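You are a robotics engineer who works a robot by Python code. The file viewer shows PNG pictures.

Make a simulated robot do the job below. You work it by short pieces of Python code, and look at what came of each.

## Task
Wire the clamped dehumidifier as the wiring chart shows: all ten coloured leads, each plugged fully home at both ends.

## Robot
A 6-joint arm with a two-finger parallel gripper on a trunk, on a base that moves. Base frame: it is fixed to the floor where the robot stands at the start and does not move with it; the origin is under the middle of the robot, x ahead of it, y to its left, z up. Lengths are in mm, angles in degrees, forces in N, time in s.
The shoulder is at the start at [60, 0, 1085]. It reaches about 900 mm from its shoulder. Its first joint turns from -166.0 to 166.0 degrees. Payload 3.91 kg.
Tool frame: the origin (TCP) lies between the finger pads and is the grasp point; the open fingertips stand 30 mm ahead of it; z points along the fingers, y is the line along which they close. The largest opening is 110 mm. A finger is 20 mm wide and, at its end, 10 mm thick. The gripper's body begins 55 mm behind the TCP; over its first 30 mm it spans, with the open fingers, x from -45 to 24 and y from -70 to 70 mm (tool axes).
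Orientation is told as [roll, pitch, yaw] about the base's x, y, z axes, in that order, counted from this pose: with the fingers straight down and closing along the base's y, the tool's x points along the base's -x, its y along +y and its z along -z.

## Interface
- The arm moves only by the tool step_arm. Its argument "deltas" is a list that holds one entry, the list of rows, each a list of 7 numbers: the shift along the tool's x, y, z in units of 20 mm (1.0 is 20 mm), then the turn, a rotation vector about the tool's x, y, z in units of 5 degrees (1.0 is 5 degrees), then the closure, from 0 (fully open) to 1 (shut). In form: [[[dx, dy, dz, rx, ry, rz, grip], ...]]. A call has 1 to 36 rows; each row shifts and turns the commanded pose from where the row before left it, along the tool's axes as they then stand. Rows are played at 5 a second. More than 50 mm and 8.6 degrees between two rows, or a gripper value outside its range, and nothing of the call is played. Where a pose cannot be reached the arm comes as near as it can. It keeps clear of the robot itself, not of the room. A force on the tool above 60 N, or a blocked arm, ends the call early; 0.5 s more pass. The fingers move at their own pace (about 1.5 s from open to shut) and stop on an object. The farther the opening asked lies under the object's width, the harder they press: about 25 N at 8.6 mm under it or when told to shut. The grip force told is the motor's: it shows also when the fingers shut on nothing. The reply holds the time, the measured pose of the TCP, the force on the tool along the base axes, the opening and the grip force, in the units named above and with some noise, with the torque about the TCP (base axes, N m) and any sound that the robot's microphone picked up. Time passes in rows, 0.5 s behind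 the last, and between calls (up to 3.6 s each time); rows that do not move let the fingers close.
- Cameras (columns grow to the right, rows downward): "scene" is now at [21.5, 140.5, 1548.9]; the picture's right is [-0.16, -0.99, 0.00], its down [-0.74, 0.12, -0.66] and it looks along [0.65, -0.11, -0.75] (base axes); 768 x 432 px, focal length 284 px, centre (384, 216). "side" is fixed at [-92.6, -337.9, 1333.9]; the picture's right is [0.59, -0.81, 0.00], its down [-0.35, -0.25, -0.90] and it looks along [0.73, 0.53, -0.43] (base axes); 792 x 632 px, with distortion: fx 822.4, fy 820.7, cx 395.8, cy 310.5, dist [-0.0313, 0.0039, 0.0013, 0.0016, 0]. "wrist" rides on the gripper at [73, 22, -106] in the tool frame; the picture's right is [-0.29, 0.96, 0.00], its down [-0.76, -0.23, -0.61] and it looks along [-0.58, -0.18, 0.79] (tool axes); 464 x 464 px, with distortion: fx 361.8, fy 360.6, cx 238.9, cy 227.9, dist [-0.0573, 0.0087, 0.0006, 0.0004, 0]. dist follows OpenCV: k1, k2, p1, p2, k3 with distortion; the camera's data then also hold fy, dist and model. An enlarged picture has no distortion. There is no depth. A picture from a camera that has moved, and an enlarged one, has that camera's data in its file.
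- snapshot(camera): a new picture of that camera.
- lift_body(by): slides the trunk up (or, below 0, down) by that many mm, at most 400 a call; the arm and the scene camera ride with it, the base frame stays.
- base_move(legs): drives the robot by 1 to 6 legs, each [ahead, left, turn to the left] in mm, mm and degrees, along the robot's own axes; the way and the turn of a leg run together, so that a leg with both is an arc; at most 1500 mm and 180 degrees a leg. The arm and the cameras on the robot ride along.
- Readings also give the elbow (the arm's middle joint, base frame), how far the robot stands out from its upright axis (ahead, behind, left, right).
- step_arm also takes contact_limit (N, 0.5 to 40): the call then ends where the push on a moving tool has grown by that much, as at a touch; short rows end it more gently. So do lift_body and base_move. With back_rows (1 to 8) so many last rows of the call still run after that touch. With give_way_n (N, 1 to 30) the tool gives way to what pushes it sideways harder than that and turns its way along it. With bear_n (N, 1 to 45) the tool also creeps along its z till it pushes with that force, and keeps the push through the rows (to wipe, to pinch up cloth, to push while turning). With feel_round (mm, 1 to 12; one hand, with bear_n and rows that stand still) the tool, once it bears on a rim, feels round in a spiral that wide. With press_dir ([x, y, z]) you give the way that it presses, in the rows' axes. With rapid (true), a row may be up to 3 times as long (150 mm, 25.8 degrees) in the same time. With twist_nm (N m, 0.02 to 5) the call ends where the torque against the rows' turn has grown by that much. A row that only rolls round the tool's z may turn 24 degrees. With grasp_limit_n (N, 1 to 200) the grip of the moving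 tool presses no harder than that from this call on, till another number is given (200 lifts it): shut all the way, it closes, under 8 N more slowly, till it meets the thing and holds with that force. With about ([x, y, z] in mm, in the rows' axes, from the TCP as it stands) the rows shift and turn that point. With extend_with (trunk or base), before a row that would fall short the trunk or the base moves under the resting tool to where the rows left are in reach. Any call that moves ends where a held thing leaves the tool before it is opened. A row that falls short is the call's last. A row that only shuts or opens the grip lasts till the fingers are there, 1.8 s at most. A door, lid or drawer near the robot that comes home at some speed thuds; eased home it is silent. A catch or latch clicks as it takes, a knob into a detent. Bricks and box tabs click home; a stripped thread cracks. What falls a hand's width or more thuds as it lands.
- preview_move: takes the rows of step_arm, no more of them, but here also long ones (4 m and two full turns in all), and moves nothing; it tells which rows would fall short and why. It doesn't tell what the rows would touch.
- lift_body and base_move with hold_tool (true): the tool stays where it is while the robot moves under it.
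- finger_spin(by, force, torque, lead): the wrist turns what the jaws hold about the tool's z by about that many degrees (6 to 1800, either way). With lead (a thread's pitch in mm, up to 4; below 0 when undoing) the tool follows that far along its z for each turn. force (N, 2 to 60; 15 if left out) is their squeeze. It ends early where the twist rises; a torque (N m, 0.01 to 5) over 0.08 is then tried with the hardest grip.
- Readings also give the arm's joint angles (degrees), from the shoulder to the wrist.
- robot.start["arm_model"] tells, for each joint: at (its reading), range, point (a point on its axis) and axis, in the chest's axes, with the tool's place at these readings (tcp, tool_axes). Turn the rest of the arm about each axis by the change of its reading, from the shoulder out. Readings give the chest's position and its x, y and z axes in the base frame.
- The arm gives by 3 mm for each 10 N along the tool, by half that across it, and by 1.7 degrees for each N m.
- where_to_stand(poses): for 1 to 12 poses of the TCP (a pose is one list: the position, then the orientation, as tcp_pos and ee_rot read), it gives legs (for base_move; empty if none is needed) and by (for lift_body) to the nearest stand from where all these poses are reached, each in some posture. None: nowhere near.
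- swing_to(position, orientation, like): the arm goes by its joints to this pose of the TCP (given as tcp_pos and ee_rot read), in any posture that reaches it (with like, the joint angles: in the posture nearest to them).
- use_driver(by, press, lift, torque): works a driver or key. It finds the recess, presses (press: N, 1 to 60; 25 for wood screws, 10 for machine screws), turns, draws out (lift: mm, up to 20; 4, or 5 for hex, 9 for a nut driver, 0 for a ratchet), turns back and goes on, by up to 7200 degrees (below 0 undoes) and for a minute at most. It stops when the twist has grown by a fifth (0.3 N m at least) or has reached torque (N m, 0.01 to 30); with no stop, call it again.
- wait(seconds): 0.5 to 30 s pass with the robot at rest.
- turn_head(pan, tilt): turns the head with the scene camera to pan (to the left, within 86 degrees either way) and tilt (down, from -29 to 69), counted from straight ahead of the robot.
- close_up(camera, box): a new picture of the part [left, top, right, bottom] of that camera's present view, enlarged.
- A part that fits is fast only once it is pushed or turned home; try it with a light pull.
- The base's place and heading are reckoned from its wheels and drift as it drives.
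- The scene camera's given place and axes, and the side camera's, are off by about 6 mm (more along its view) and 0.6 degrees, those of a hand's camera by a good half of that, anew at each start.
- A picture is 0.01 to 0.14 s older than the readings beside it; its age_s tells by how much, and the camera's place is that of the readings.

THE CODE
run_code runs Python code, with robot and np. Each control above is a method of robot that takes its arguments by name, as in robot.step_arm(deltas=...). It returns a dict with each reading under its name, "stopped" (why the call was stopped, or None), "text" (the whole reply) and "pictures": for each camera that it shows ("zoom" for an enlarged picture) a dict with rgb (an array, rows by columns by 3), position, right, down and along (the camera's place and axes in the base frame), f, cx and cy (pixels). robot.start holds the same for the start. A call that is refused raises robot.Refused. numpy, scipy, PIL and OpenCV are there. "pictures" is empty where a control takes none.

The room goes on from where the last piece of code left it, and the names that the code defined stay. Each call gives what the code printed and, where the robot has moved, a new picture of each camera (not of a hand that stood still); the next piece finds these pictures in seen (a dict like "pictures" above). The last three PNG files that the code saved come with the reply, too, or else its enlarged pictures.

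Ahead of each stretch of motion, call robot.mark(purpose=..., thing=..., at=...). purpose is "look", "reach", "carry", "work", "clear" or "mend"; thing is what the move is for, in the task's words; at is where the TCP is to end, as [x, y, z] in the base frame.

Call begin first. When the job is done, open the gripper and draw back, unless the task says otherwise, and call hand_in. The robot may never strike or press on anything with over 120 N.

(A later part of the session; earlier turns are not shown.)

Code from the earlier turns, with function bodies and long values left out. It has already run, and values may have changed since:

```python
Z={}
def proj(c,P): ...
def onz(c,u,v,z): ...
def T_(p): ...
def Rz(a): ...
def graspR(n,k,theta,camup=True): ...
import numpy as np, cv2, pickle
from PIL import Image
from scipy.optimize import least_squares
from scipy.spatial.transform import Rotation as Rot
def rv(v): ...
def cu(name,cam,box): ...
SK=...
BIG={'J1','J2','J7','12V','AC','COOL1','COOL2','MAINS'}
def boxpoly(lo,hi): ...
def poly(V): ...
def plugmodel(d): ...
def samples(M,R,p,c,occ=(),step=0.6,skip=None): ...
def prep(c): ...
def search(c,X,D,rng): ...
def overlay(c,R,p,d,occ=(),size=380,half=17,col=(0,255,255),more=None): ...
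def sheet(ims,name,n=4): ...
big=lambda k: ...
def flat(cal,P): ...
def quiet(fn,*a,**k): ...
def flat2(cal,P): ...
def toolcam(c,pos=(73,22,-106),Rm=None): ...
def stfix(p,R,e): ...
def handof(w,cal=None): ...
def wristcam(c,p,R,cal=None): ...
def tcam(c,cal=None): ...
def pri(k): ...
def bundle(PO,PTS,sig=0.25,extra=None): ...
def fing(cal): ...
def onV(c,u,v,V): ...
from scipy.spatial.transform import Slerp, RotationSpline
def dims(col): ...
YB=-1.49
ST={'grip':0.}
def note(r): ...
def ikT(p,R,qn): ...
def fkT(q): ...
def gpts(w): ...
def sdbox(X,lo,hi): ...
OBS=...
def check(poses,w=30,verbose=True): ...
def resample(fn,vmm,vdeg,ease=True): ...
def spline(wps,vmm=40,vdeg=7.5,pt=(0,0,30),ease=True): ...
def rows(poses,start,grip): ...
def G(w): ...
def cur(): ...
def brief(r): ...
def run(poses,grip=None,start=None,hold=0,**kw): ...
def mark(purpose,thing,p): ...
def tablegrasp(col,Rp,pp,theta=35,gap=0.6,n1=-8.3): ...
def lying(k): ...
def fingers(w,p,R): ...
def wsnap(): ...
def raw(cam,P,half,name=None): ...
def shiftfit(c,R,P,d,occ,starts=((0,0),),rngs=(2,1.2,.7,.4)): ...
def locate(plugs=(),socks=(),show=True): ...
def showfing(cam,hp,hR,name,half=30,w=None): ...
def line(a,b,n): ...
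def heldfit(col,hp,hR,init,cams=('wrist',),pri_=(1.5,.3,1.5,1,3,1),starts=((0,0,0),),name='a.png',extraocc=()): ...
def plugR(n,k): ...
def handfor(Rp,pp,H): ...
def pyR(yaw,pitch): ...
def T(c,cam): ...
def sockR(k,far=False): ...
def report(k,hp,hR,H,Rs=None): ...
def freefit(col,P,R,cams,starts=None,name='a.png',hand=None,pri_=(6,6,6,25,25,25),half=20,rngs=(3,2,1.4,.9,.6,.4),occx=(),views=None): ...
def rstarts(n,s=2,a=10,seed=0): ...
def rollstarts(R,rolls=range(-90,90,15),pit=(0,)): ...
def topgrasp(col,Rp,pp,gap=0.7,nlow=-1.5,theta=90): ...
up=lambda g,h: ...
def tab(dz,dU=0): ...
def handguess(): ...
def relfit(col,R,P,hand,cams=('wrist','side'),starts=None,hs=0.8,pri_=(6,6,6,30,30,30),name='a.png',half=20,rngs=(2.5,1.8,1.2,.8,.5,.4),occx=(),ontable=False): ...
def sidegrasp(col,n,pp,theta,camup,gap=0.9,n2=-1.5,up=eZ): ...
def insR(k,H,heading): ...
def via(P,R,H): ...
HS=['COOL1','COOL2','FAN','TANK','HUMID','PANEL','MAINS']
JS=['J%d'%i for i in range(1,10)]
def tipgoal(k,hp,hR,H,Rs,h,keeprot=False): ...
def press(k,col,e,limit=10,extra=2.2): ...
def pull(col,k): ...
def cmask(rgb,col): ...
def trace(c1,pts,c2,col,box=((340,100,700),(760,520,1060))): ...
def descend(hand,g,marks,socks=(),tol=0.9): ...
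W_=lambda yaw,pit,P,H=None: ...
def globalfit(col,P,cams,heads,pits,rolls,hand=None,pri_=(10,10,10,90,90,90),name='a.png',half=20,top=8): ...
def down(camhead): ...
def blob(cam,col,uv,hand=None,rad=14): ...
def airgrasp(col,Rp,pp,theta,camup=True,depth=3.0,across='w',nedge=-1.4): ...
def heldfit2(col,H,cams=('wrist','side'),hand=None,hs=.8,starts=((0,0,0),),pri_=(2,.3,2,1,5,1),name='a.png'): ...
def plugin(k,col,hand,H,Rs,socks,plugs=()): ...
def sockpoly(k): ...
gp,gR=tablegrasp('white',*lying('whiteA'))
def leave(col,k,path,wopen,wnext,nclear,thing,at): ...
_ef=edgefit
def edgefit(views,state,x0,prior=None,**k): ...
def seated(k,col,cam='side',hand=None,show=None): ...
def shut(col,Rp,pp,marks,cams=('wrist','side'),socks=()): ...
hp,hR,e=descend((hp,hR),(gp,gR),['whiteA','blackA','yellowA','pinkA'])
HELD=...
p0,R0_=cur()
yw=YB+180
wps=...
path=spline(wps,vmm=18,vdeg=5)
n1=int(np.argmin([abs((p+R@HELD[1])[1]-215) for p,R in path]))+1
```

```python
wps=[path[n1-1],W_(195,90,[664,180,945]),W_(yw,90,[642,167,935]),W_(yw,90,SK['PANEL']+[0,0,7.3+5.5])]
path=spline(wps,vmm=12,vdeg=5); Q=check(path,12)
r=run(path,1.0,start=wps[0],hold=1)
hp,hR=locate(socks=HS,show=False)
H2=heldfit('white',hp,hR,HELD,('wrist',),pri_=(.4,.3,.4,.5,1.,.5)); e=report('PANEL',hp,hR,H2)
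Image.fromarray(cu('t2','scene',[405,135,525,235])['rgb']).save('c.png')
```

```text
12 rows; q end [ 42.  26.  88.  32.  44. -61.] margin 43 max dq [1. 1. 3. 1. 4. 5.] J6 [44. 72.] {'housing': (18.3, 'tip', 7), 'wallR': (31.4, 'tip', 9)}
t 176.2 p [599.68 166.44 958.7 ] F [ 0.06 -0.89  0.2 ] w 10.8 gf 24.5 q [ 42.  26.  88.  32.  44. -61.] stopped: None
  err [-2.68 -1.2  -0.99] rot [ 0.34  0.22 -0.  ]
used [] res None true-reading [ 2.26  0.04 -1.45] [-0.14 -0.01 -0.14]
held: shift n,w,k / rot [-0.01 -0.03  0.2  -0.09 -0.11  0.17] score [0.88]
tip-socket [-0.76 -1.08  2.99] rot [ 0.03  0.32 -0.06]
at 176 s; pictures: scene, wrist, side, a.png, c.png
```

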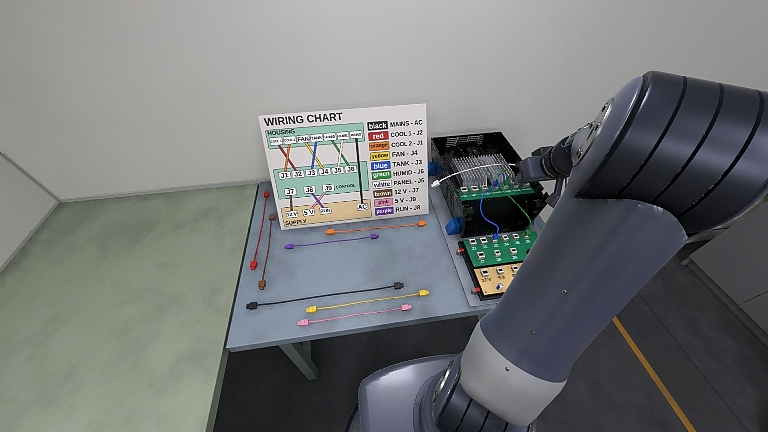

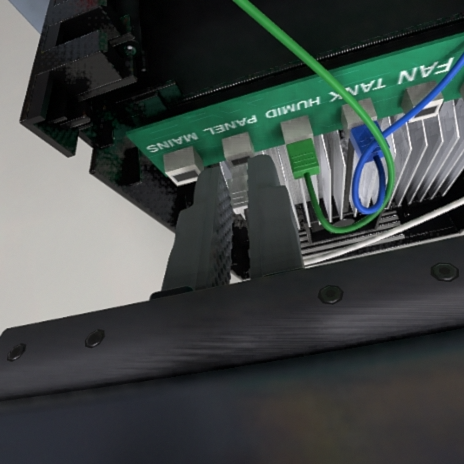

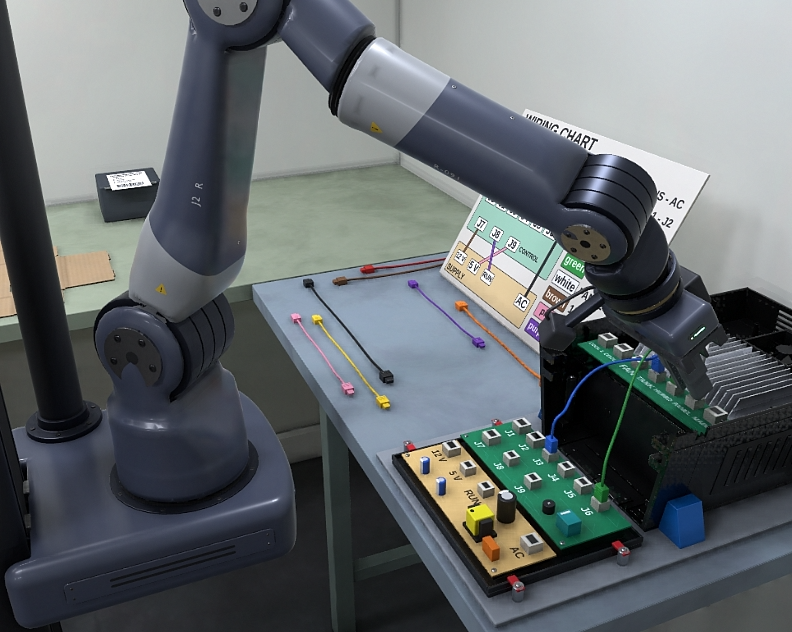

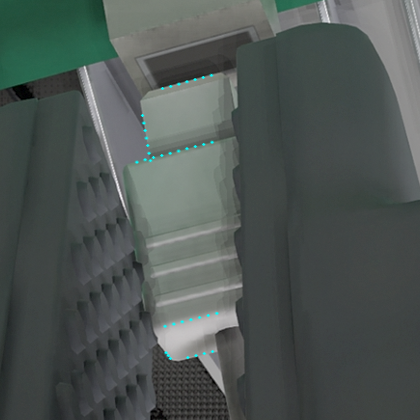

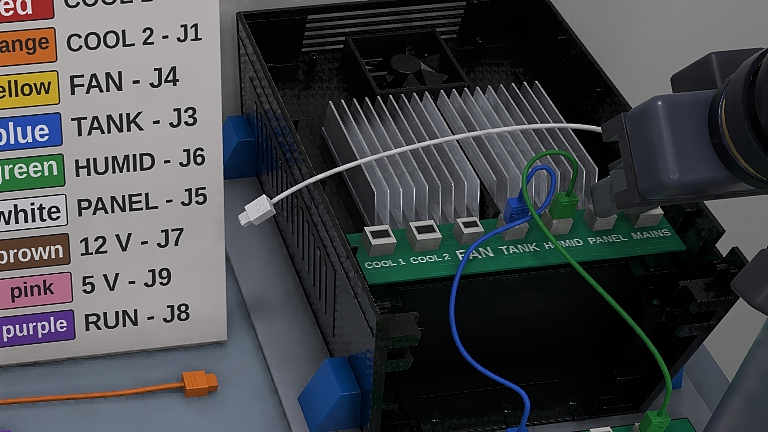

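```python
lib=r'''
SD={False:np.array([13.4,11.7,10.]),True:np.array([15.4,14.5,10.])}
def sockM(d): return [poly(boxpoly((-d[0]/2,-d[1]/2,-d[2]),(d[0]/2,d[1]/2,0)))]
DONE={}
def sockobs(c,k,occ,rng,d=None):
    d=SD[k in BIG] if d is None else d
    M=sockM(d); R=Rz(YB)
    if k in DONE: occ=list(occ)+[(plugmodel(dims(DONE[k]))[0],sockR(k),SK[k])]
    i,j,t,w0=samples(M,R,SK[k],c,occ)
    if len(i)<6: return None
    Vs=M[0]['V']@R.T+SK[k]; X=Vs[i]*(1-t)+Vs[j]*t; D=Vs[j]-Vs[i]; D/=np.linalg.norm(D,axis=1)[:,None]
    q,nr,w,sc,e=search(c,X,D,rng); return X,q,nr,w,sc,e,(i,j,t)
def locate2(socks,H=None,col=None,name=None,half=17):
    w=wsnap(); tw=tcam(w); hp,hR=handguess(); V=[]
    for k in socks:
        uv=proj(tw,SK[k]-[0,0,4])[0]
        if (SK[k]-tw['position'])@tw['along']>30 and 8<uv[0]<456 and 8<uv[1]<335-0.19*uv[0]: V.append((k,raw('wrist',SK[k]-[0,0,4],half)))
    best=None
    for s in ((0,0,0),(1.2,0,0),(-1.2,0,0),(0,1.2,0),(0,-1.2,0),(0,0,1.2),(0,0,-1.2)):
        x=np.r_[s,0,0,0].astype(float)
        for rng in (2.2,1.4,.9,.6,.4):
            p,R=hp+x[:3],rv(x[3:])@hR; occ=fingers(ST['r']['gripper_width'],p,R); data=[]
            if H is not None: occ+=[(m,R@H[0],p+R@H[1]) for m in plugmodel(dims(col))]
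            for k,c0 in V:
                c=wristcam(c0,p,R); o=sockobs(c,k,occ,rng); c0['F']=prep(c)
                if o: data.append((k,c0,o))
            def f(x):
                out=[x/np.array([1.2,1.2,1.2,.15,.15,.15])*3]
                for k,c0,(X,q,nr,w,sc,e,_) in data:
                    out.append(np.sqrt(w)*((proj(wristcam(c0,hp+x[:3],rv(x[3:])@hR),X)-q)*nr).sum(1)/sc/(.25*rng+.05))
                return np.concatenate(out)
            x=least_squares(f,x,loss='cauchy',max_nfev=10).x
        sc={k:round(float((o[3]*np.exp(-.5*(o[5]/.2)**2)).mean()),2) for k,_,o in data}; tot=sum(sc.values())
        if best is None or tot>best[0]: best=(tot,x,sc,data)
        if tot>0.72*len(sc): break
    tot,x,sc,data=best; p,R=hp+x[:3],rv(x[3:])@hR
    print('locate2',sc,'x',x,'true-reading',p-ST['p'])
    if name:
        ims=[]
        for k,c0,o in data:
            im=(255*(c0['rgb']/255.)**.7).astype(np.uint8)
            for q in proj(wristcam(c0,p,R),o[0]): cv2.circle(im,tuple(np.round(q*16).astype(int)),20,(255,0,255),-1,cv2.LINE_AA,4)
            ims.append(cv2.resize(im,(260,260),interpolation=cv2.INTER_AREA))
        sheet(ims,name,6)
    return p,R
'''
open('lib6.py','w').write(lib); exec(lib)
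for k,ns in [('J8',['s_b1','c2_b','w2_b']),('J4',['s_b3','c2_b','w2_b']),('J7',['s_b1','c2_b','w2_b']),('J1',['s_b1','c2_b','w2_b']),('AC',['s_b2','c2_b','w_b']),('PANEL',['s_h2']),('MAINS',['s_h2'])]:
    d=SD[k in BIG].copy(); cs=[tcam(Z[n]) for n in ns]
    for rng in(1,.6,.4):
        data=[(c,sockobs(c,k,(),rng,d)) for c in cs]
        def f(y):
            Vs=boxpoly((-y[0]/2,-y[1]/2,-y[2]),(y[0]/2,y[1]/2,0))@Rz(YB).T+SK[k]+[0,0,y[3]]
            return np.concatenate([np.sqrt(o[3])*((proj(c,Vs[o[6][0]]*(1-o[6][2])+Vs[o[6][1]]*o[6][2])-o[1])*o[2]).sum(1)/o[4]/.15 for c,o in data]+[[y[3]]])
        y=least_squares(f,np.r_[d,0],loss='cauchy').x; d=y[:3]
    print(k,y)
```

```text
J8 [12.65 12.71  9.96 -0.32]
J4 [12.66 12.76 10.01 -0.31]
J7 [15.05 15.11  9.98 -0.34]
J1 [15.04 15.12  9.95 -0.3 ]
AC [15.05 15.07  9.99 -0.28]
PANEL [12.61 12.64  9.99 -0.34]
MAINS [15.   15.03  9.97 -0.36]
at 176 s; pictures: none, as the robot has not moved
```

```python
src=open('lib6.py').read().replace("[13.4,11.7,10.]","[12.65,12.7,10.]").replace("[15.4,14.5,10.]","[15.05,15.1,10.]").replace("(-d[0]/2,-d[1]/2,-d[2]),(d[0]/2,d[1]/2,0)","(-d[0]/2,-d[1]/2,-d[2]-.32),(d[0]/2,d[1]/2,-.32)")
open('lib6.py','w').write(src); exec(src)
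DONE.update(J3='blue',TANK='blue',HUMID='green',J6='green')
HELD=H2
hp,hR=locate2(HS,HELD,'white',name='a.png'); e=report('PANEL',hp,hR,HELD)
```

```text
locate2 {'FAN': 0.79, 'TANK': 0.81, 'HUMID': 0.94, 'PANEL': 0.78, 'MAINS': 0.99} x [ 0.76 -0.43 -0.52  0.01  0.   -0.01] true-reading [ 2.19 -0.46 -1.65]
tip-socket [-0.85 -1.51  2.79] rot [0.11 0.33 0.  ]
at 176 s; pictures: a.png
```

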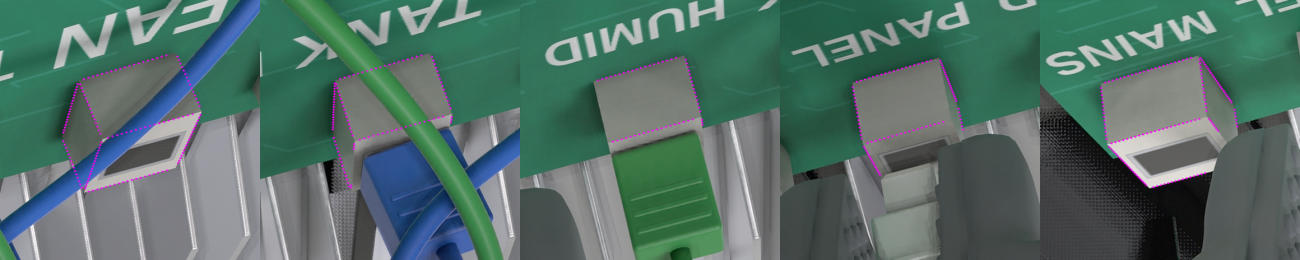

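```python
def pull(col,k):
    p0,R0_=cur(); F0=max(T_(ST['r']['ft_force'])[2],0); mark('work','light pull on the %s plug in %s'%(col,k),p0)
    d1=F0*0.3; a=(p0+[0,0,d1],R0_); b=(p0+[0,0,d1+4.],R0_)
    r=run((line((p0,R0_),a,2) if d1>.5 else [])+line(a,b,8),1.0,contact_limit=float(F0+2.8)); print('pull: moved',ST['p']-p0); return r
def plugin(k,col,hand,H,Rs,socks):
    hp,hR=hand
    for it in range(3):
        e=report(k,hp,hR,H,Rs)
        if e[2]<4.2 and np.abs(e[:2]).max()<1.25: break
        tg=tipgoal(k,hp,hR,H,Rs,min(2.6,max(e[2]-.5,1.8))); n=max(2,int(np.linalg.norm(tg[0]-hp)/3))
        r=run(line((hp,hR),tg,n),1.0,start=(hp,hR),contact_limit=5)
        hp,hR=locate2(socks,H,col)
        if r['stopped']: report(k,hp,hR,H,Rs); return False
    else:
        e=report(k,hp,hR,H,Rs)
    r=press(k,col,e,limit=13,extra=5.2); snap='snap' in r['text']
    if snap: DONE[k]=col; pull(col,k)
    hand=locate2(socks,H,col); report(k,*hand,H,Rs)
    Image.fromarray(seated(k,col,'wrist',hand)).save('a.png')
    return snap
print(plugin('PANEL','white',(hp,hR),HELD,sockR('PANEL'),HS))
Image.fromarray(cu('t2','scene',[405,150,475,205])['rgb']).save('c.png')
```

```text
tip-socket [-0.85 -1.51  2.79] rot [0.11 0.33 0.  ]
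t 177.0 p [603.01 168.29 958.6 ] F [-0.11 -0.41 -0.1 ] w 10.8 gf 25.3 q [ 42.  26.  89.  33.  44. -61.] stopped: None
  err [0.49 0.73 2.17] rot [ 0.24 -0.17 -0.06]
locate2 {'FAN': 0.79, 'TANK': 0.81, 'HUMID': 0.91, 'PANEL': 0.86, 'MAINS': 0.99} x [-0.07 -0.43 -0.12 -0.04  0.01  0.07] true-reading [-0.22 -0.68 -1.52]
tip-socket [0.35 0.11 3.  ] rot [ 0.07 -0.14  0.03]
t 181.6 p [601.8 167.  946.4] F [-1.17 -1.16  2.  ] w 10.8 gf 24.6 q [ 42.  27.  90.  35.  42. -63.] stopped: stopped in row 19: the force on the tool changed by as much as was asked; the commanded pose now lies on the row's line, as far along as the tool got heard: snap
  err [-0.93 -1.21  3.6 ] rot [-0.17 -0.29  0.09]
t 183.7 p [601.93 166.96 946.9 ] F [ 0.7  -0.98 -1.  ] w 10.8 gf 24.8 q [ 42.  27.  90.  34.  42. -63.] stopped: stopped in row 8: the force on the tool changed by as much as was asked; the commanded pose now lies on the row's line, as far along as the tool got
  err [ 0.14 -0.04 -4.1 ] rot [ 0.09  0.3  -0.04]
pull: moved [ 0.14 -0.04  0.5 ]
locate2 {'FAN': 0.81, 'TANK': 0.79, 'HUMID': 0.95, 'PANEL': 0.9, 'MAINS': 0.98} x [-0.52  0.7   0.   -0.02  0.01  0.01] true-reading [0.27 0.65 0.19]
tip-socket [-0.22  0.06 -6.99] rot [ 0.02 -0.15  0.  ]
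PANEL white wrist gap 0.28 [-0.03  0.01  0.28 -0.4  -1.28 -0.3 ] score 0.98
True
at 184 s; pictures: scene, wrist, side, a.png, c.png
```

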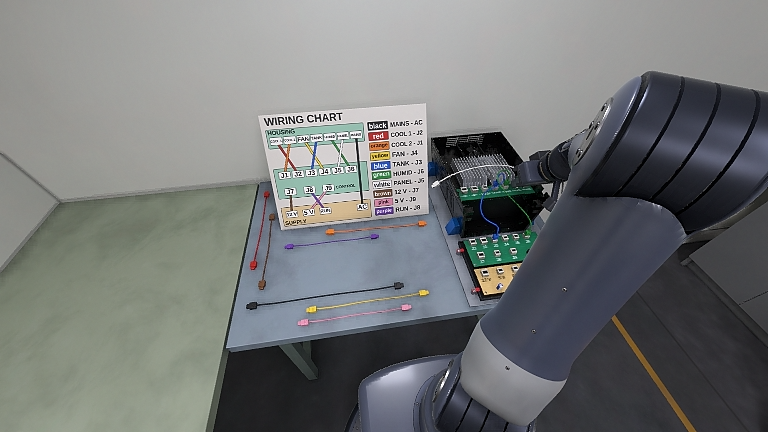

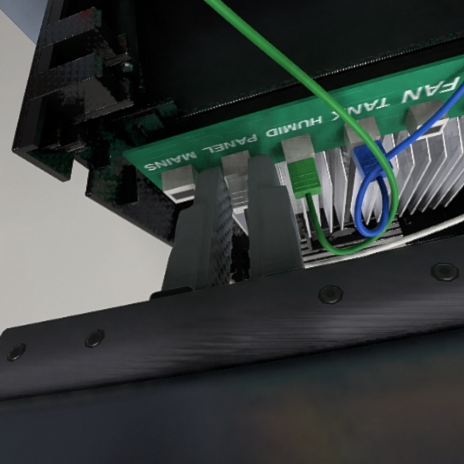

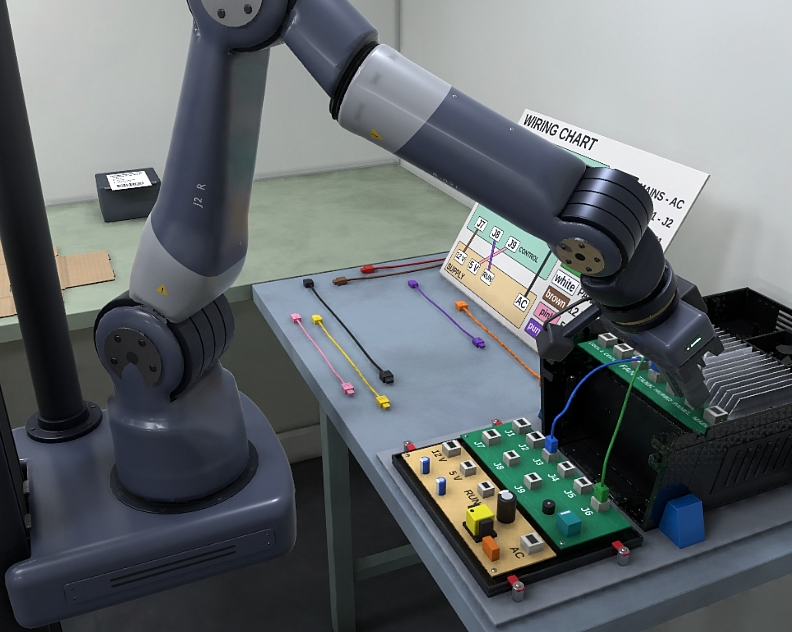

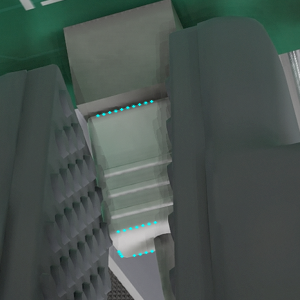

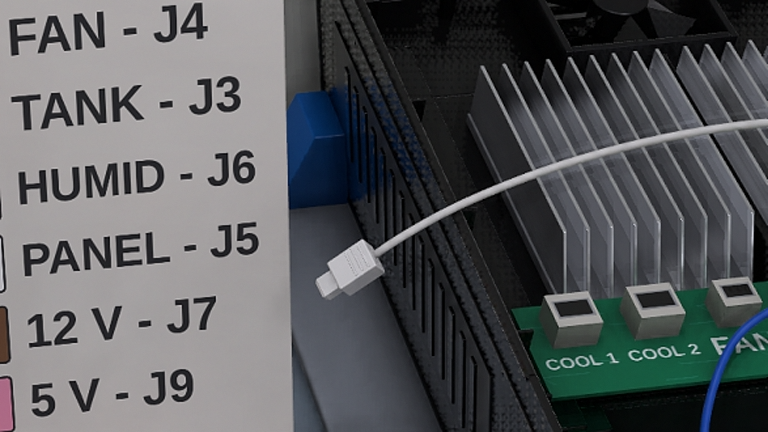

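```python
def reseat(col,k):
    p0,R0_=cur(); mark('work','%s plug into %s'%(col,k),p0)
    return run(line((p0,R0_),(p0+[0,0,-6],R0_),6),1.0,contact_limit=float(9-T_(ST['r']['ft_force'])[2]))
r=reseat('white','PANEL')
hand=locate2(HS,HELD,'white'); seated('PANEL','white','wrist',hand)
c=tcam(Z['t2']); print('rim',onz(c,440,213,929.5))
Pg=onV(c,350,270,366); print(Pg)
FR,FP=globalfit('white',Pg,('scene',),(80,105),(25,45),range(-90,90,30),top=4)
```

```text
t 185.5 p [601.85 166.91 946.5 ] F [-1.1   0.28  2.2 ] w 10.8 gf 25.4 q [ 42.  27.  90.  35.  42. -63.] stopped: stopped in row 6: the force on the tool changed by as much as was asked; the commanded pose now lies on the row's line, as far along as the tool got
  err [-0.09 -0.05  5.6 ] rot [-0.09 -0.3  -0.06]
locate2 {'FAN': 0.81, 'TANK': 0.78, 'HUMID': 0.95, 'PANEL': 0.89, 'MAINS': 0.98} x [-0.65  0.13  0.02 -0.02  0.02  0.03] true-reading [0.21 0.67 0.12]
PANEL white wrist gap -0.06 [-0.01  0.01 -0.06 -0.3  -1.91 -0.08] score 0.94
rim [668.99 340.84 929.5 ]
[675.92 366.   901.76]
[0.86] [675.   370.15 899.41] [ 89.89  38.76 -14.3 ] n [ 0.    0.78 -0.63] w [-0.97 -0.15 -0.19]
[0.86] [675.02 370.14 899.39] [ 89.9   38.76 -14.32] n [ 0.    0.78 -0.63] w [-0.97 -0.15 -0.19]
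[0.86] [675.05 370.13 899.36] [ 89.89  38.77 -14.31] n [ 0.    0.78 -0.63] w [-0.97 -0.15 -0.19]
[0.86] [674.97 370.16 899.43] [ 89.9   38.78 -14.31] n [ 0.    0.78 -0.63] w [-0.97 -0.15 -0.19]
at 186 s; pictures: scene, wrist, side, a.png
```

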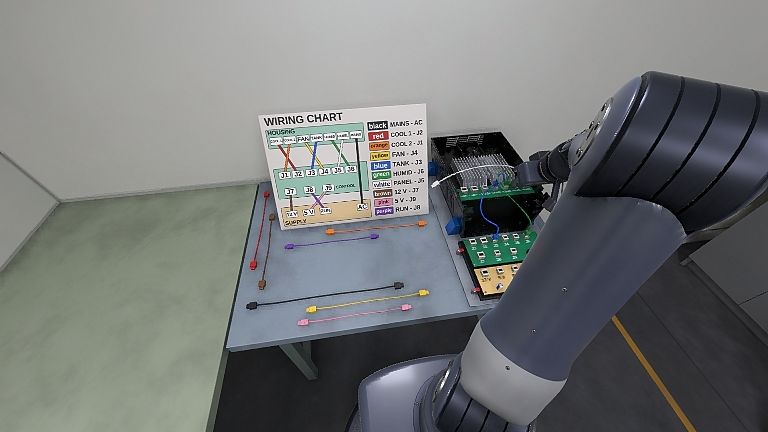

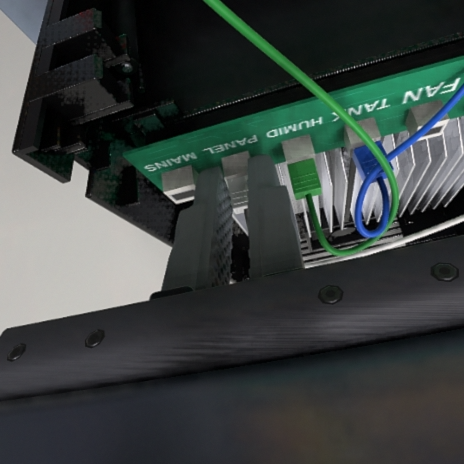

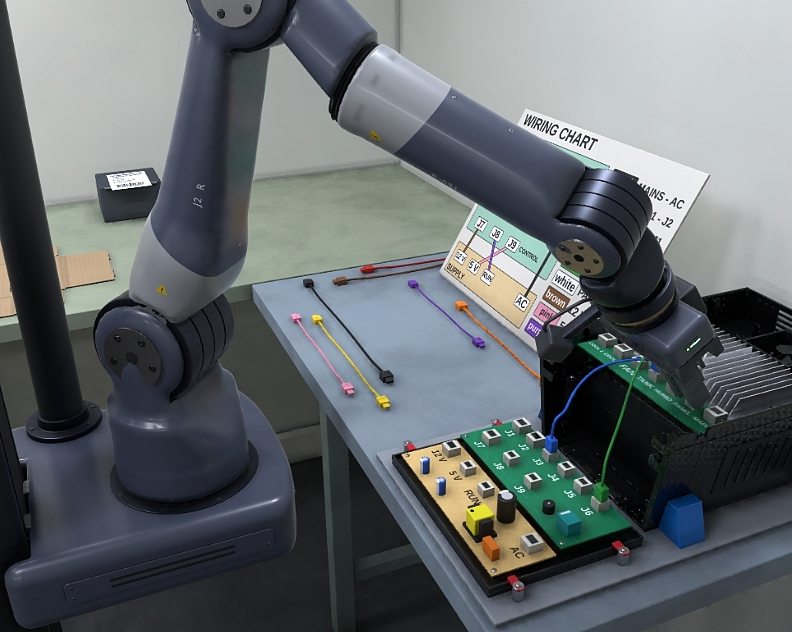

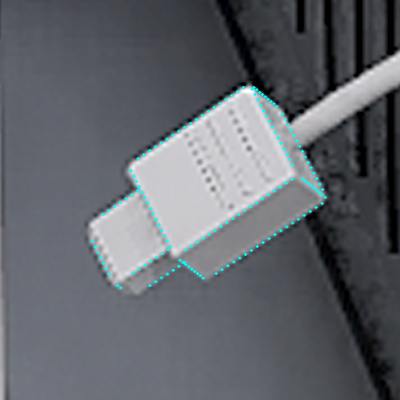

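```python
def airgrasp(col,Rp,pp,theta,camup=True,depth=2.5,across='w',nedge=-1.2):
    d=dims(col); big_=d[1]>13
    k=Rp[:,2] if across=='w' else Rp[:,1]; h=(d[2] if across=='w' else d[1])/2
    ks=7.6 if big_ else 6.4
    R=graspR(Rp[:,0],k,theta,camup); t=np.radians(theta); k1=-h-depth
    n1=nedge-min((ks-k1)*np.tan(t),20*np.sin(t))
    return pp+Rp[:,0]*n1+k*k1-R@np.array([-10 if camup else 10,0,30.]),R
gp,gR=airgrasp('white',FR,FP,33); pre=(gp-gR[:,2]*28,gR); check([(gp,gR)],24)
p0,R0_=cur(); sl=Slerp([0,1],Rot.from_matrix([R0_,gR]))
path=spline([cur(),(p0-R0_[:,2]*24+[0,0,8],R0_),(np.array([595,200,1035.]),sl(.22).as_matrix()),(np.array([650,315,1030.]),sl(.85).as_matrix()),pre],vmm=25,vdeg=7.5); Q=check(path,24)
r=leave('white','PANEL',path,16,24,4,'white lead, second plug',gp)
FR,FP,hp,hR=relfit('white',FR,FP,handguess(),('wrist','scene'),rstarts(8,2,3))
```

```text
1 rows; q end [19. 36. 74. 22. 71. 52.] margin 44 max dq [ 23.   9.  16.  13.  29. 116.] J6 [71. 71.] {'chart': (19.8, 'tip', 0), 'housing': (9.3, 'finger', 0), 'wallL': (4.5, 'finger', 0)}
18 rows; q end [20. 34. 72. 21. 74. 53.] margin 34 max dq [ 2.  2.  3.  4.  5. 12.] J6 [43. 81.] {'housing': (11.2, 'tip', 17), 'wallL': (4.3, 'tip', 16), 'wallR': (24.7, 'tip', 0)}
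t 187.6 p [ 591.1   181.35 1014.1 ] F [ 0.31  0.07 -0.4 ] w 16.1 gf 0.0 q [ 41.  20.  85.  25.  53. -46.] stopped: None
  err [0.68 2.44 1.12] rot [-0.06  0.38  0.09]
t 190.7 p [666.18 351.23 958.4 ] F [-0.53 -0.08 -0.1 ] w 24.0 gf 0.1 q [19. 34. 72. 21. 74. 53.] stopped: None
  err [-0.44  1.56  0.55] rot [-0.18  0.27 -0.  ]
plug [672.33 371.38 901.85] ypr [ 89.49  38.91 -14.67] hand shift [ 0.54  1.04 -0.57] score [0.86 0.85] [1.7, 1.7, 1.7]
at 191 s; pictures: scene, wrist, side, a.png
```

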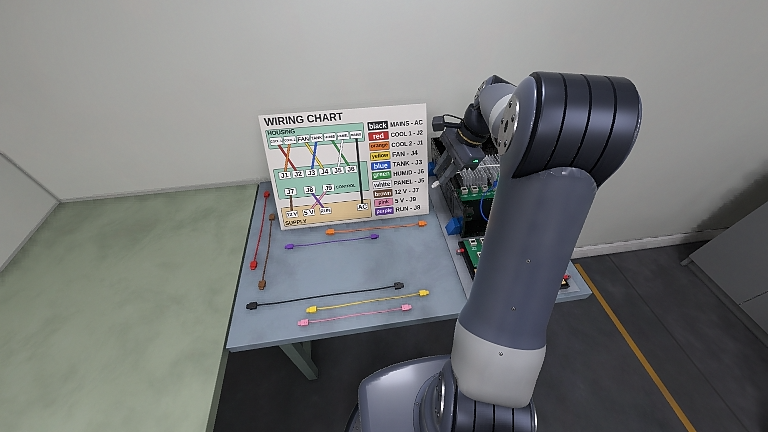

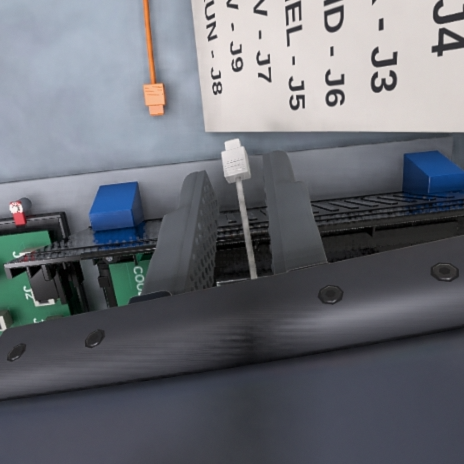

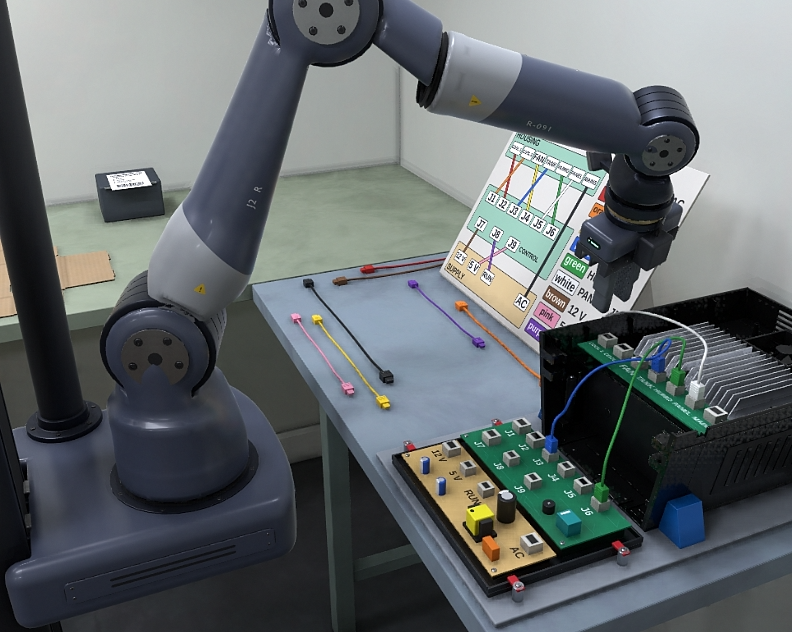

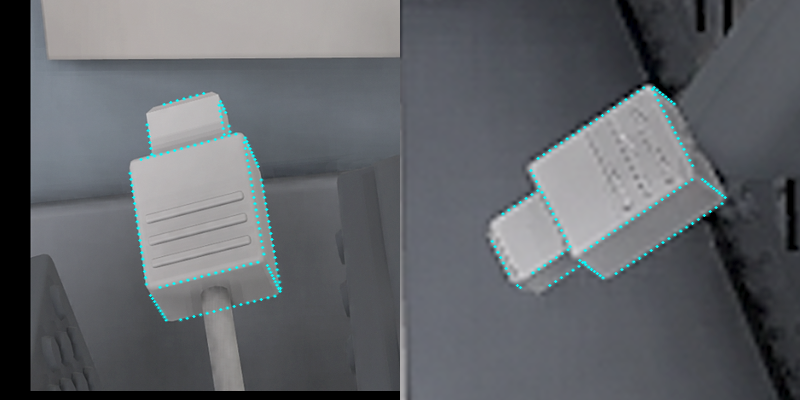

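```python
gp,gR=airgrasp('white',FR,FP,33); path=spline([(hp,hR),(gp,gR)],vmm=7); check(path,24)
r=run(path,G(22),start=(hp,hR),contact_limit=4)
FR,FP,hp,hR=relfit('white',FR,FP,handguess(),('wrist','scene'),rstarts(3,1,2),pri_=(.5,.5,.5,3,3,3))
print('in tool',hR.T@(FP-hp),'want',gR.T@(FP-gp))
dv=hR.T@(FP-hp)-gR.T@(FP-gp)
if abs(dv[0])<2 and -1.0<dv[2]<2.2 and abs(dv[1])<3:
    r=run([cur()],1.0,hold=3)
    H0=(gR.T@FR,hR.T@(FP-hp)*[1,0,1])
    HELD=heldfit2('white',H0,('wrist','scene'),hand=(hp,hR),hs=.5,pri_=(1,.3,1,1,3,1))
```

```text
6 rows; q end [19. 35. 75. 22. 70. 52.] margin 41 max dq [0. 0. 1. 0. 1. 0.] J6 [70. 74.] {'chart': (23.0, 'tip', 5), 'housing': (12.4, 'finger', 5), 'wallL': (5.2, 'finger', 4)}
t 192.3 p [667.1 359.9 933.9] F [-0.44  0.55  0.5 ] w 22.3 gf 0.1 q [19. 35. 75. 22. 70. 52.] stopped: None
  err [-0.44 -0.14 -0.17] rot [-0.1  -0.04  0.08]
plug [672.27 371.38 901.89] ypr [ 89.23  38.75 -15.08] hand shift [ 0.01 -0.57 -0.23] score [0.88 0.81] [1.7, 1.7, 1.7]
in tool [ 1.28 -0.12 33.85] want [ 0.34 -0.05 34.45]
t 193.7 p [667.2  359.73 933.9 ] F [ 0.17  0.1  -0.1 ] w 10.8 gf 24.9 q [19. 35. 75. 22. 70. 52.] stopped: None
  err [ 0.1  -0.17  0.  ] rot [ 0.27  0.16 -0.27]
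held [ 0.8   0.27 33.43] theta 32.3 x [-0.61 -0.27 -0.18  0.22  0.83  0.25 -0.09  0.1  -0.22] score [0.89 0.83] []
at 194 s; pictures: scene, wrist, side, a.png
```

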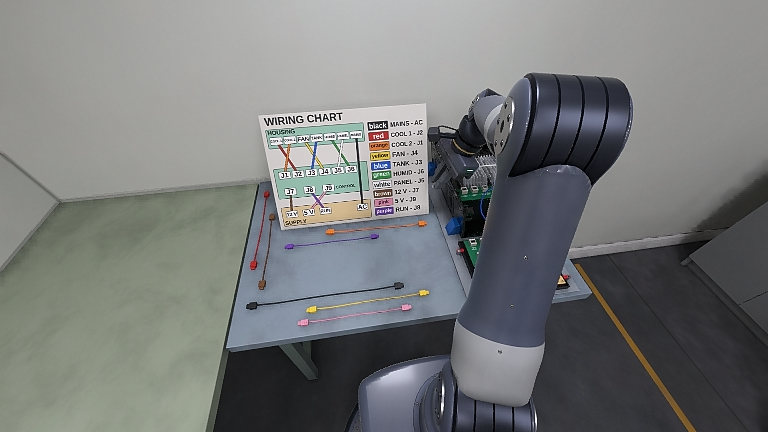

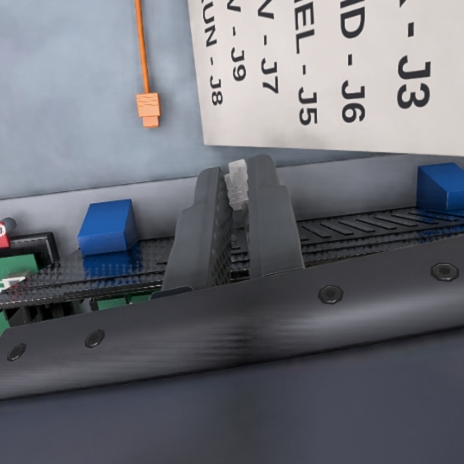

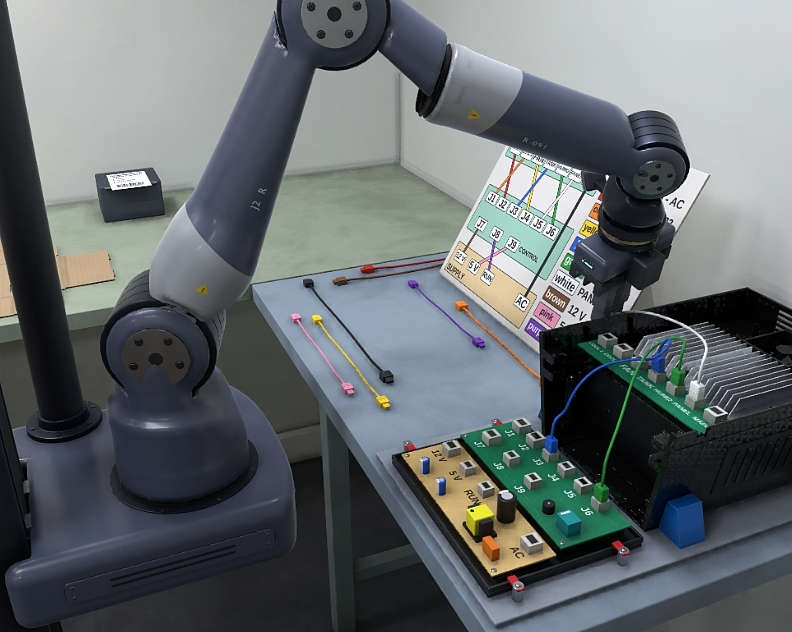

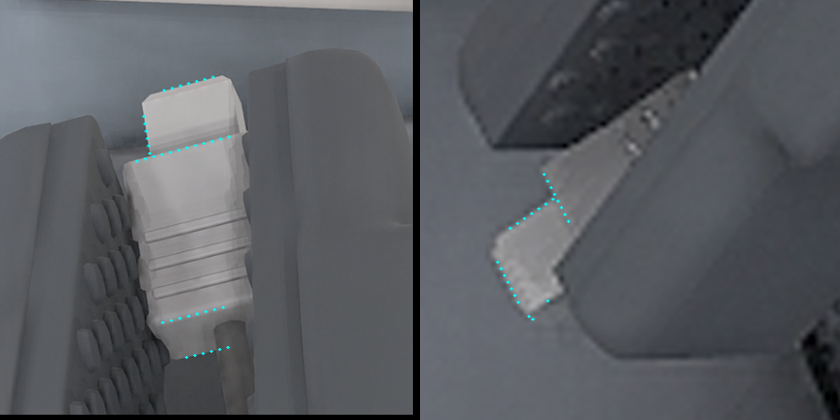

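```python
import glob
ims=[]
for cam in ('scene','side','wrist'):
    Image.fromarray(robot.snapshot(camera=cam)['pictures'][cam]['rgb']).save(cam+'.png')
```

```text
at 194 s; pictures: scene.png, side.png, wrist.png
```

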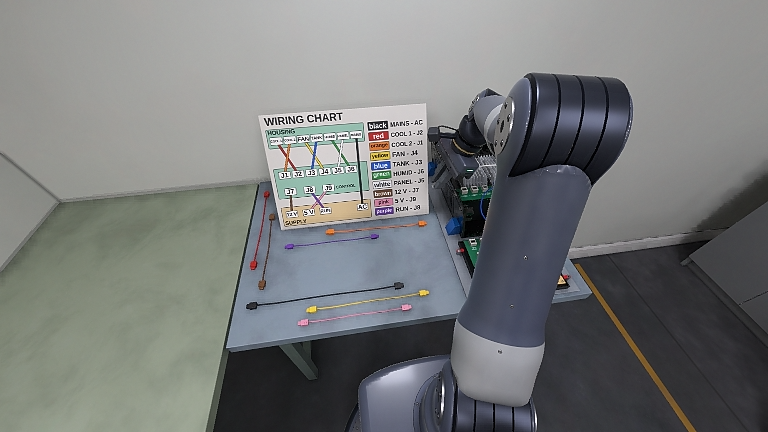

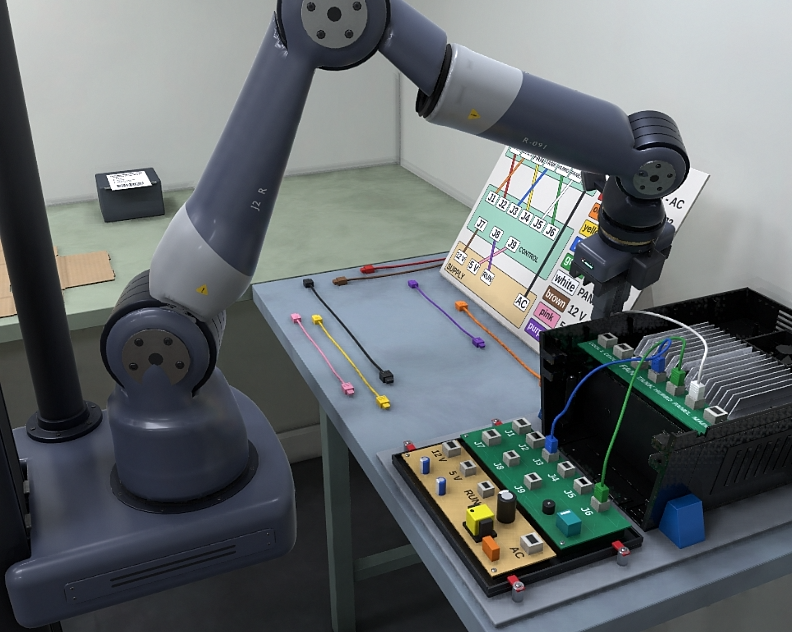

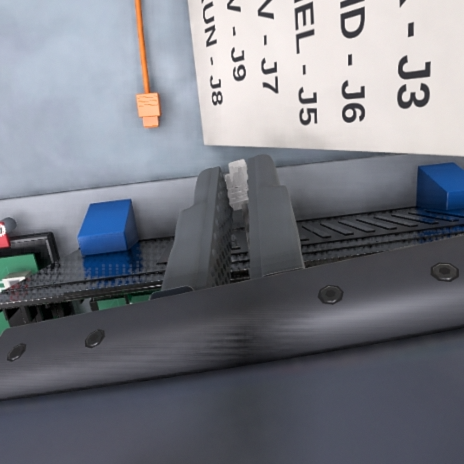

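```python
OBS['plat']=lambda X:sdbox(X,(-100,290,690),(287,625,792))
p0,R0=cur()
Rp,pp=R0@HELD[0],p0+R0@HELD[1]
print(pp,Rot.from_matrix(Rp).as_euler('ZYX',degrees=True))
Rs=sockR('J5')
goal=tipgoal('J5',p0,R0,HELD,Rs,17)
wps=[(p0,R0),(p0+[-3,0,45],R0),W_(122,66,[642,335,1000])]
path1=spline(wps,vmm=30)
check(path1,11)
wps2=[wps[-1],W_(145,78,[595,280,1022]),W_(172,90,[545,215,995]),W_(178.5,90,[520,193,915]),goal]
path=spline(wps+wps2[1:],vmm=32)
check(path,11)
for p,R in path: 
    q=p+R@HELD[1]; rear=q-(R@HELD[0])[:,0]*14.5
    print(np.round(q),round(np.linalg.norm(rear-(SK['PANEL']+[0,0,14.5]))))
```

```text
[671.98 371.3  902.89] [ 89.18  39.45 -14.68]
9 rows; q end [11. 25. 70. -6. 79. 47.] margin 34 max dq [2. 2. 2. 5. 4. 2.] J6 [71. 81.] {'chart': (32.5, 'tip', 0), 'housing': (17.6, 'tip', 0), 'wallL': (10.0, 'finger', 0)}
21 rows; q end [ 50.  21. 109.  44.  36. -83.] margin 34 max dq [ 6.  4.  4.  9.  5. 18.] J6 [36. 81.] {'chart': (33.1, 'tip', 0), 'housing': (18.1, 'tip', 0), 'wallL': (10.9, 'finger', 0), 'boards': (32.4, 'tip', 20)}
[672. 371. 913.] 199
[670. 371. 933.] 198
[666. 370. 962.] 200
[661. 363. 976.] 197
[656. 356. 984.] 193
[651. 348. 991.] 189
[645. 339. 997.] 185
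[ 638.  330. 1004.] 179
[ 625.  315. 1012.] 172
[ 611.  299. 1019.] 163
[ 597.  283. 1022.] 155
[ 586.  268. 1021.] 147
[ 575.  253. 1017.] 138
[ 563.  237. 1011.] 130
[ 550.  221. 1000.] 122
[536. 207. 979.] 113
[527. 199. 951.] 107
[521. 194. 922.] 107
[518. 191. 892.] 112
[518. 190. 872.] 119
[518. 190. 861.] 123
at 194 s; pictures: none, as the robot has not moved
```

```python
mark('carry','white plug to J5',goal[0])
r=run(path,1.0,hold=1)
hand=locate2(JS,HELD,'white',name='b.png')
H2=heldfit2('white',HELD,hand=hand,hs=.4)
report('J5',*hand,H2)
```

```text
t 198.3 p [501.51 190.41 889.5 ] F [-0.6  -0.36 -0.2 ] w 10.9 gf 25.1 q [ 50.  22. 109.  44.  35. -83.] stopped: None
  err [ 1.11  0.06 -0.64] rot [ 60.08   4.3  -55.33]
locate2 {'J5': 0.08, 'J6': 0.25} x [ 0.08 -1.42  1.1   0.   -0.    0.  ] true-reading [-0.27 -1.57 -0.14]
held [ 0.95  0.28 33.34] theta 30.8 x [ 0.   -0.02  0.18 -0.09  1.49 -0.35  4.01 -0.11 -0.08] score [0.93 0.23] []
tip-socket [ 1.97  8.63 18.21] rot [ 29.79   0.62 -28.05]
at 198 s; pictures: scene, wrist, side, b.png, a.png
```

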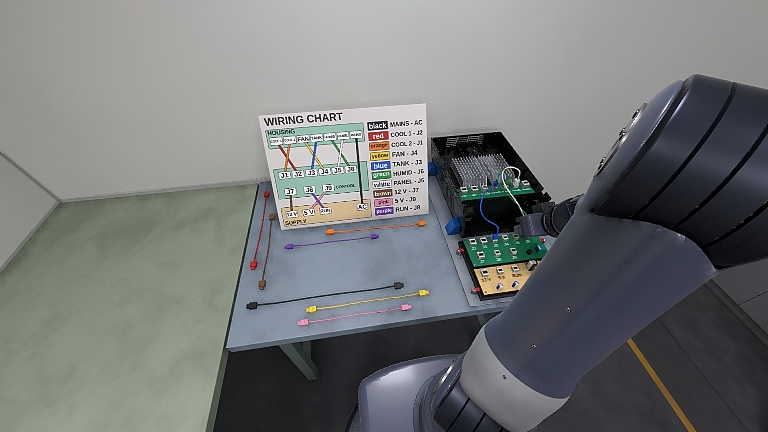

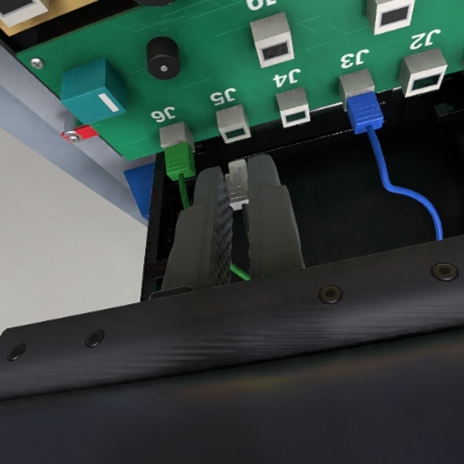

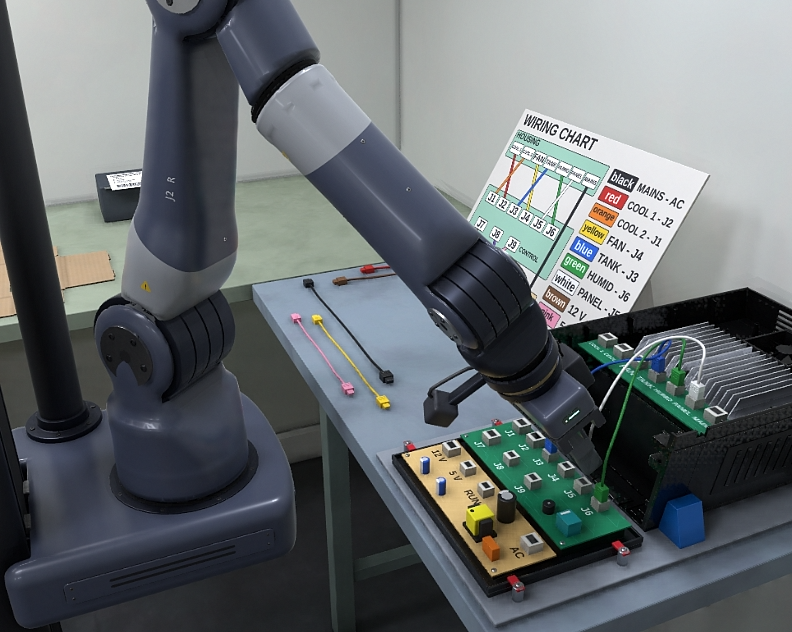

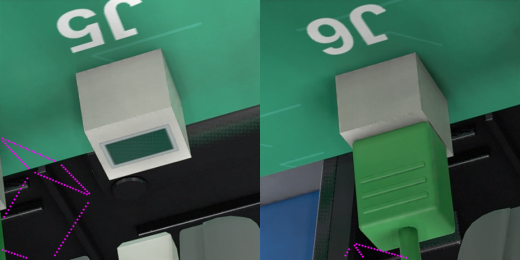

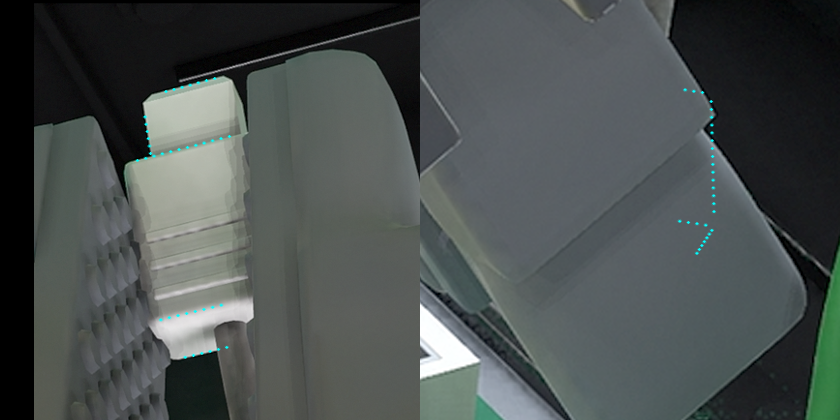

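```python
print(r['text']); print(r['ee_rot'])
print(ST['R']); print(fkT(ST['q'])[1]); print(handof(wsnap())[1]); print(goal[1])
```

```text
clock: 198.3
tcp_pos: [528.6, -91.4, 889.5]
ee_rot: [-0.4, -32.4, -32.2]
ft_force: [-0.7, 0.0, -0.2]
torque: [0.04, 0.0, -0.03]
gripper_width: 10.9
gripper_force: 25.1
joint angles: [50.0, 21.6, 0.0, 109.0, 44.5, 35.2, -83.4]
elbow: [400.2, 201.3, 1304.4]
joints allow a turn about the tool's z of: [250.0, -90.0]
trunk travel left (down, up): [-395.0, 195.0]
robot x, y, heading: [333.3, 332.8, -31.6]
stands out: [414.0, 296.0, 296.0, 320.0]
chest position: [334.6, 337.3, 952.8]
chest axes: [[0.8514, -0.5245, -0.0003], [0.5245, 0.8514, 0.0001], [0.0002, -0.0003, 1.0]]
head pan, tilt: [-9.2, 48.5]
[-0.4, -32.4, -32.2]
[[-0.3   0.72  0.63]
 [ 0.95  0.13  0.3 ]
 [ 0.13  0.68 -0.72]]
[[-0.84  0.03  0.54]
 [ 0.02  1.   -0.02]
 [-0.54 -0.01 -0.84]]
[[-0.85  0.03  0.53]
 [ 0.02  1.   -0.02]
 [-0.53 -0.01 -0.85]]
[[-0.85  0.03  0.53]
 [ 0.02  1.   -0.01]
 [-0.53  0.   -0.85]]
at 198 s; pictures: none, as the robot has not moved
```

```python
import types
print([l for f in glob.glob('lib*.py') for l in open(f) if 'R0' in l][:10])
R0=np.diag([-1.,1,-1])
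def rpy2R(e,_R0=np.diag([-1.,1,-1])): return Rot.from_euler('xyz',e,degrees=True).as_matrix()@_R0
import dis
used=set()
def gl(co):
    for ins in dis.get_instructions(co):
        if ins.opname=='LOAD_GLOBAL': used.add(ins.argval)
    for c in co.co_consts:
        if hasattr(c,'co_code'): gl(c)
for n,f in list(globals().items()):
    if isinstance(f,types.FunctionType) and f.__globals__ is globals(): gl(f.__code__)
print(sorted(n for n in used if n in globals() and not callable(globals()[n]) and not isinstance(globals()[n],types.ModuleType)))
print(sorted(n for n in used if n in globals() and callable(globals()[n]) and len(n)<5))
note(r)
hand=locate2(JS,HELD,'white',name='b.png')
H2=heldfit2('white',HELD,hand=hand,hs=.4)
report('J5',*hand,H2)
```

```text
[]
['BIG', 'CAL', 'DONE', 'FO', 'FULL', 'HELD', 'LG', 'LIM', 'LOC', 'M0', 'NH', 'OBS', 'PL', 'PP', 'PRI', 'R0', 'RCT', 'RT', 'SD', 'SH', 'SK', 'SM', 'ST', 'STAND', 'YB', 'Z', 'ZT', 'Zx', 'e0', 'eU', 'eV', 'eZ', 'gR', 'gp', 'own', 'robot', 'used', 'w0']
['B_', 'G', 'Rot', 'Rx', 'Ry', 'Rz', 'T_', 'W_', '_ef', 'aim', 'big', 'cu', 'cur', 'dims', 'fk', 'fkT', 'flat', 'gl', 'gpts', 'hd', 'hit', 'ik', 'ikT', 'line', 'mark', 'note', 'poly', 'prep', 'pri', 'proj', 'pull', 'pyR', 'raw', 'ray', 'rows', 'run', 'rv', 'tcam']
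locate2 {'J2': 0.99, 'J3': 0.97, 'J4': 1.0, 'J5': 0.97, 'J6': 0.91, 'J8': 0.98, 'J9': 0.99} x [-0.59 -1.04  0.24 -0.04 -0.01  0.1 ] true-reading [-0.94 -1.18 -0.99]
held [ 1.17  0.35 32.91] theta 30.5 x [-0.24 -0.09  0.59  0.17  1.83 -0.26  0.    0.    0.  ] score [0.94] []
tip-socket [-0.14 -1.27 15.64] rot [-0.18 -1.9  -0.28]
at 198 s; pictures: b.png, a.png
```

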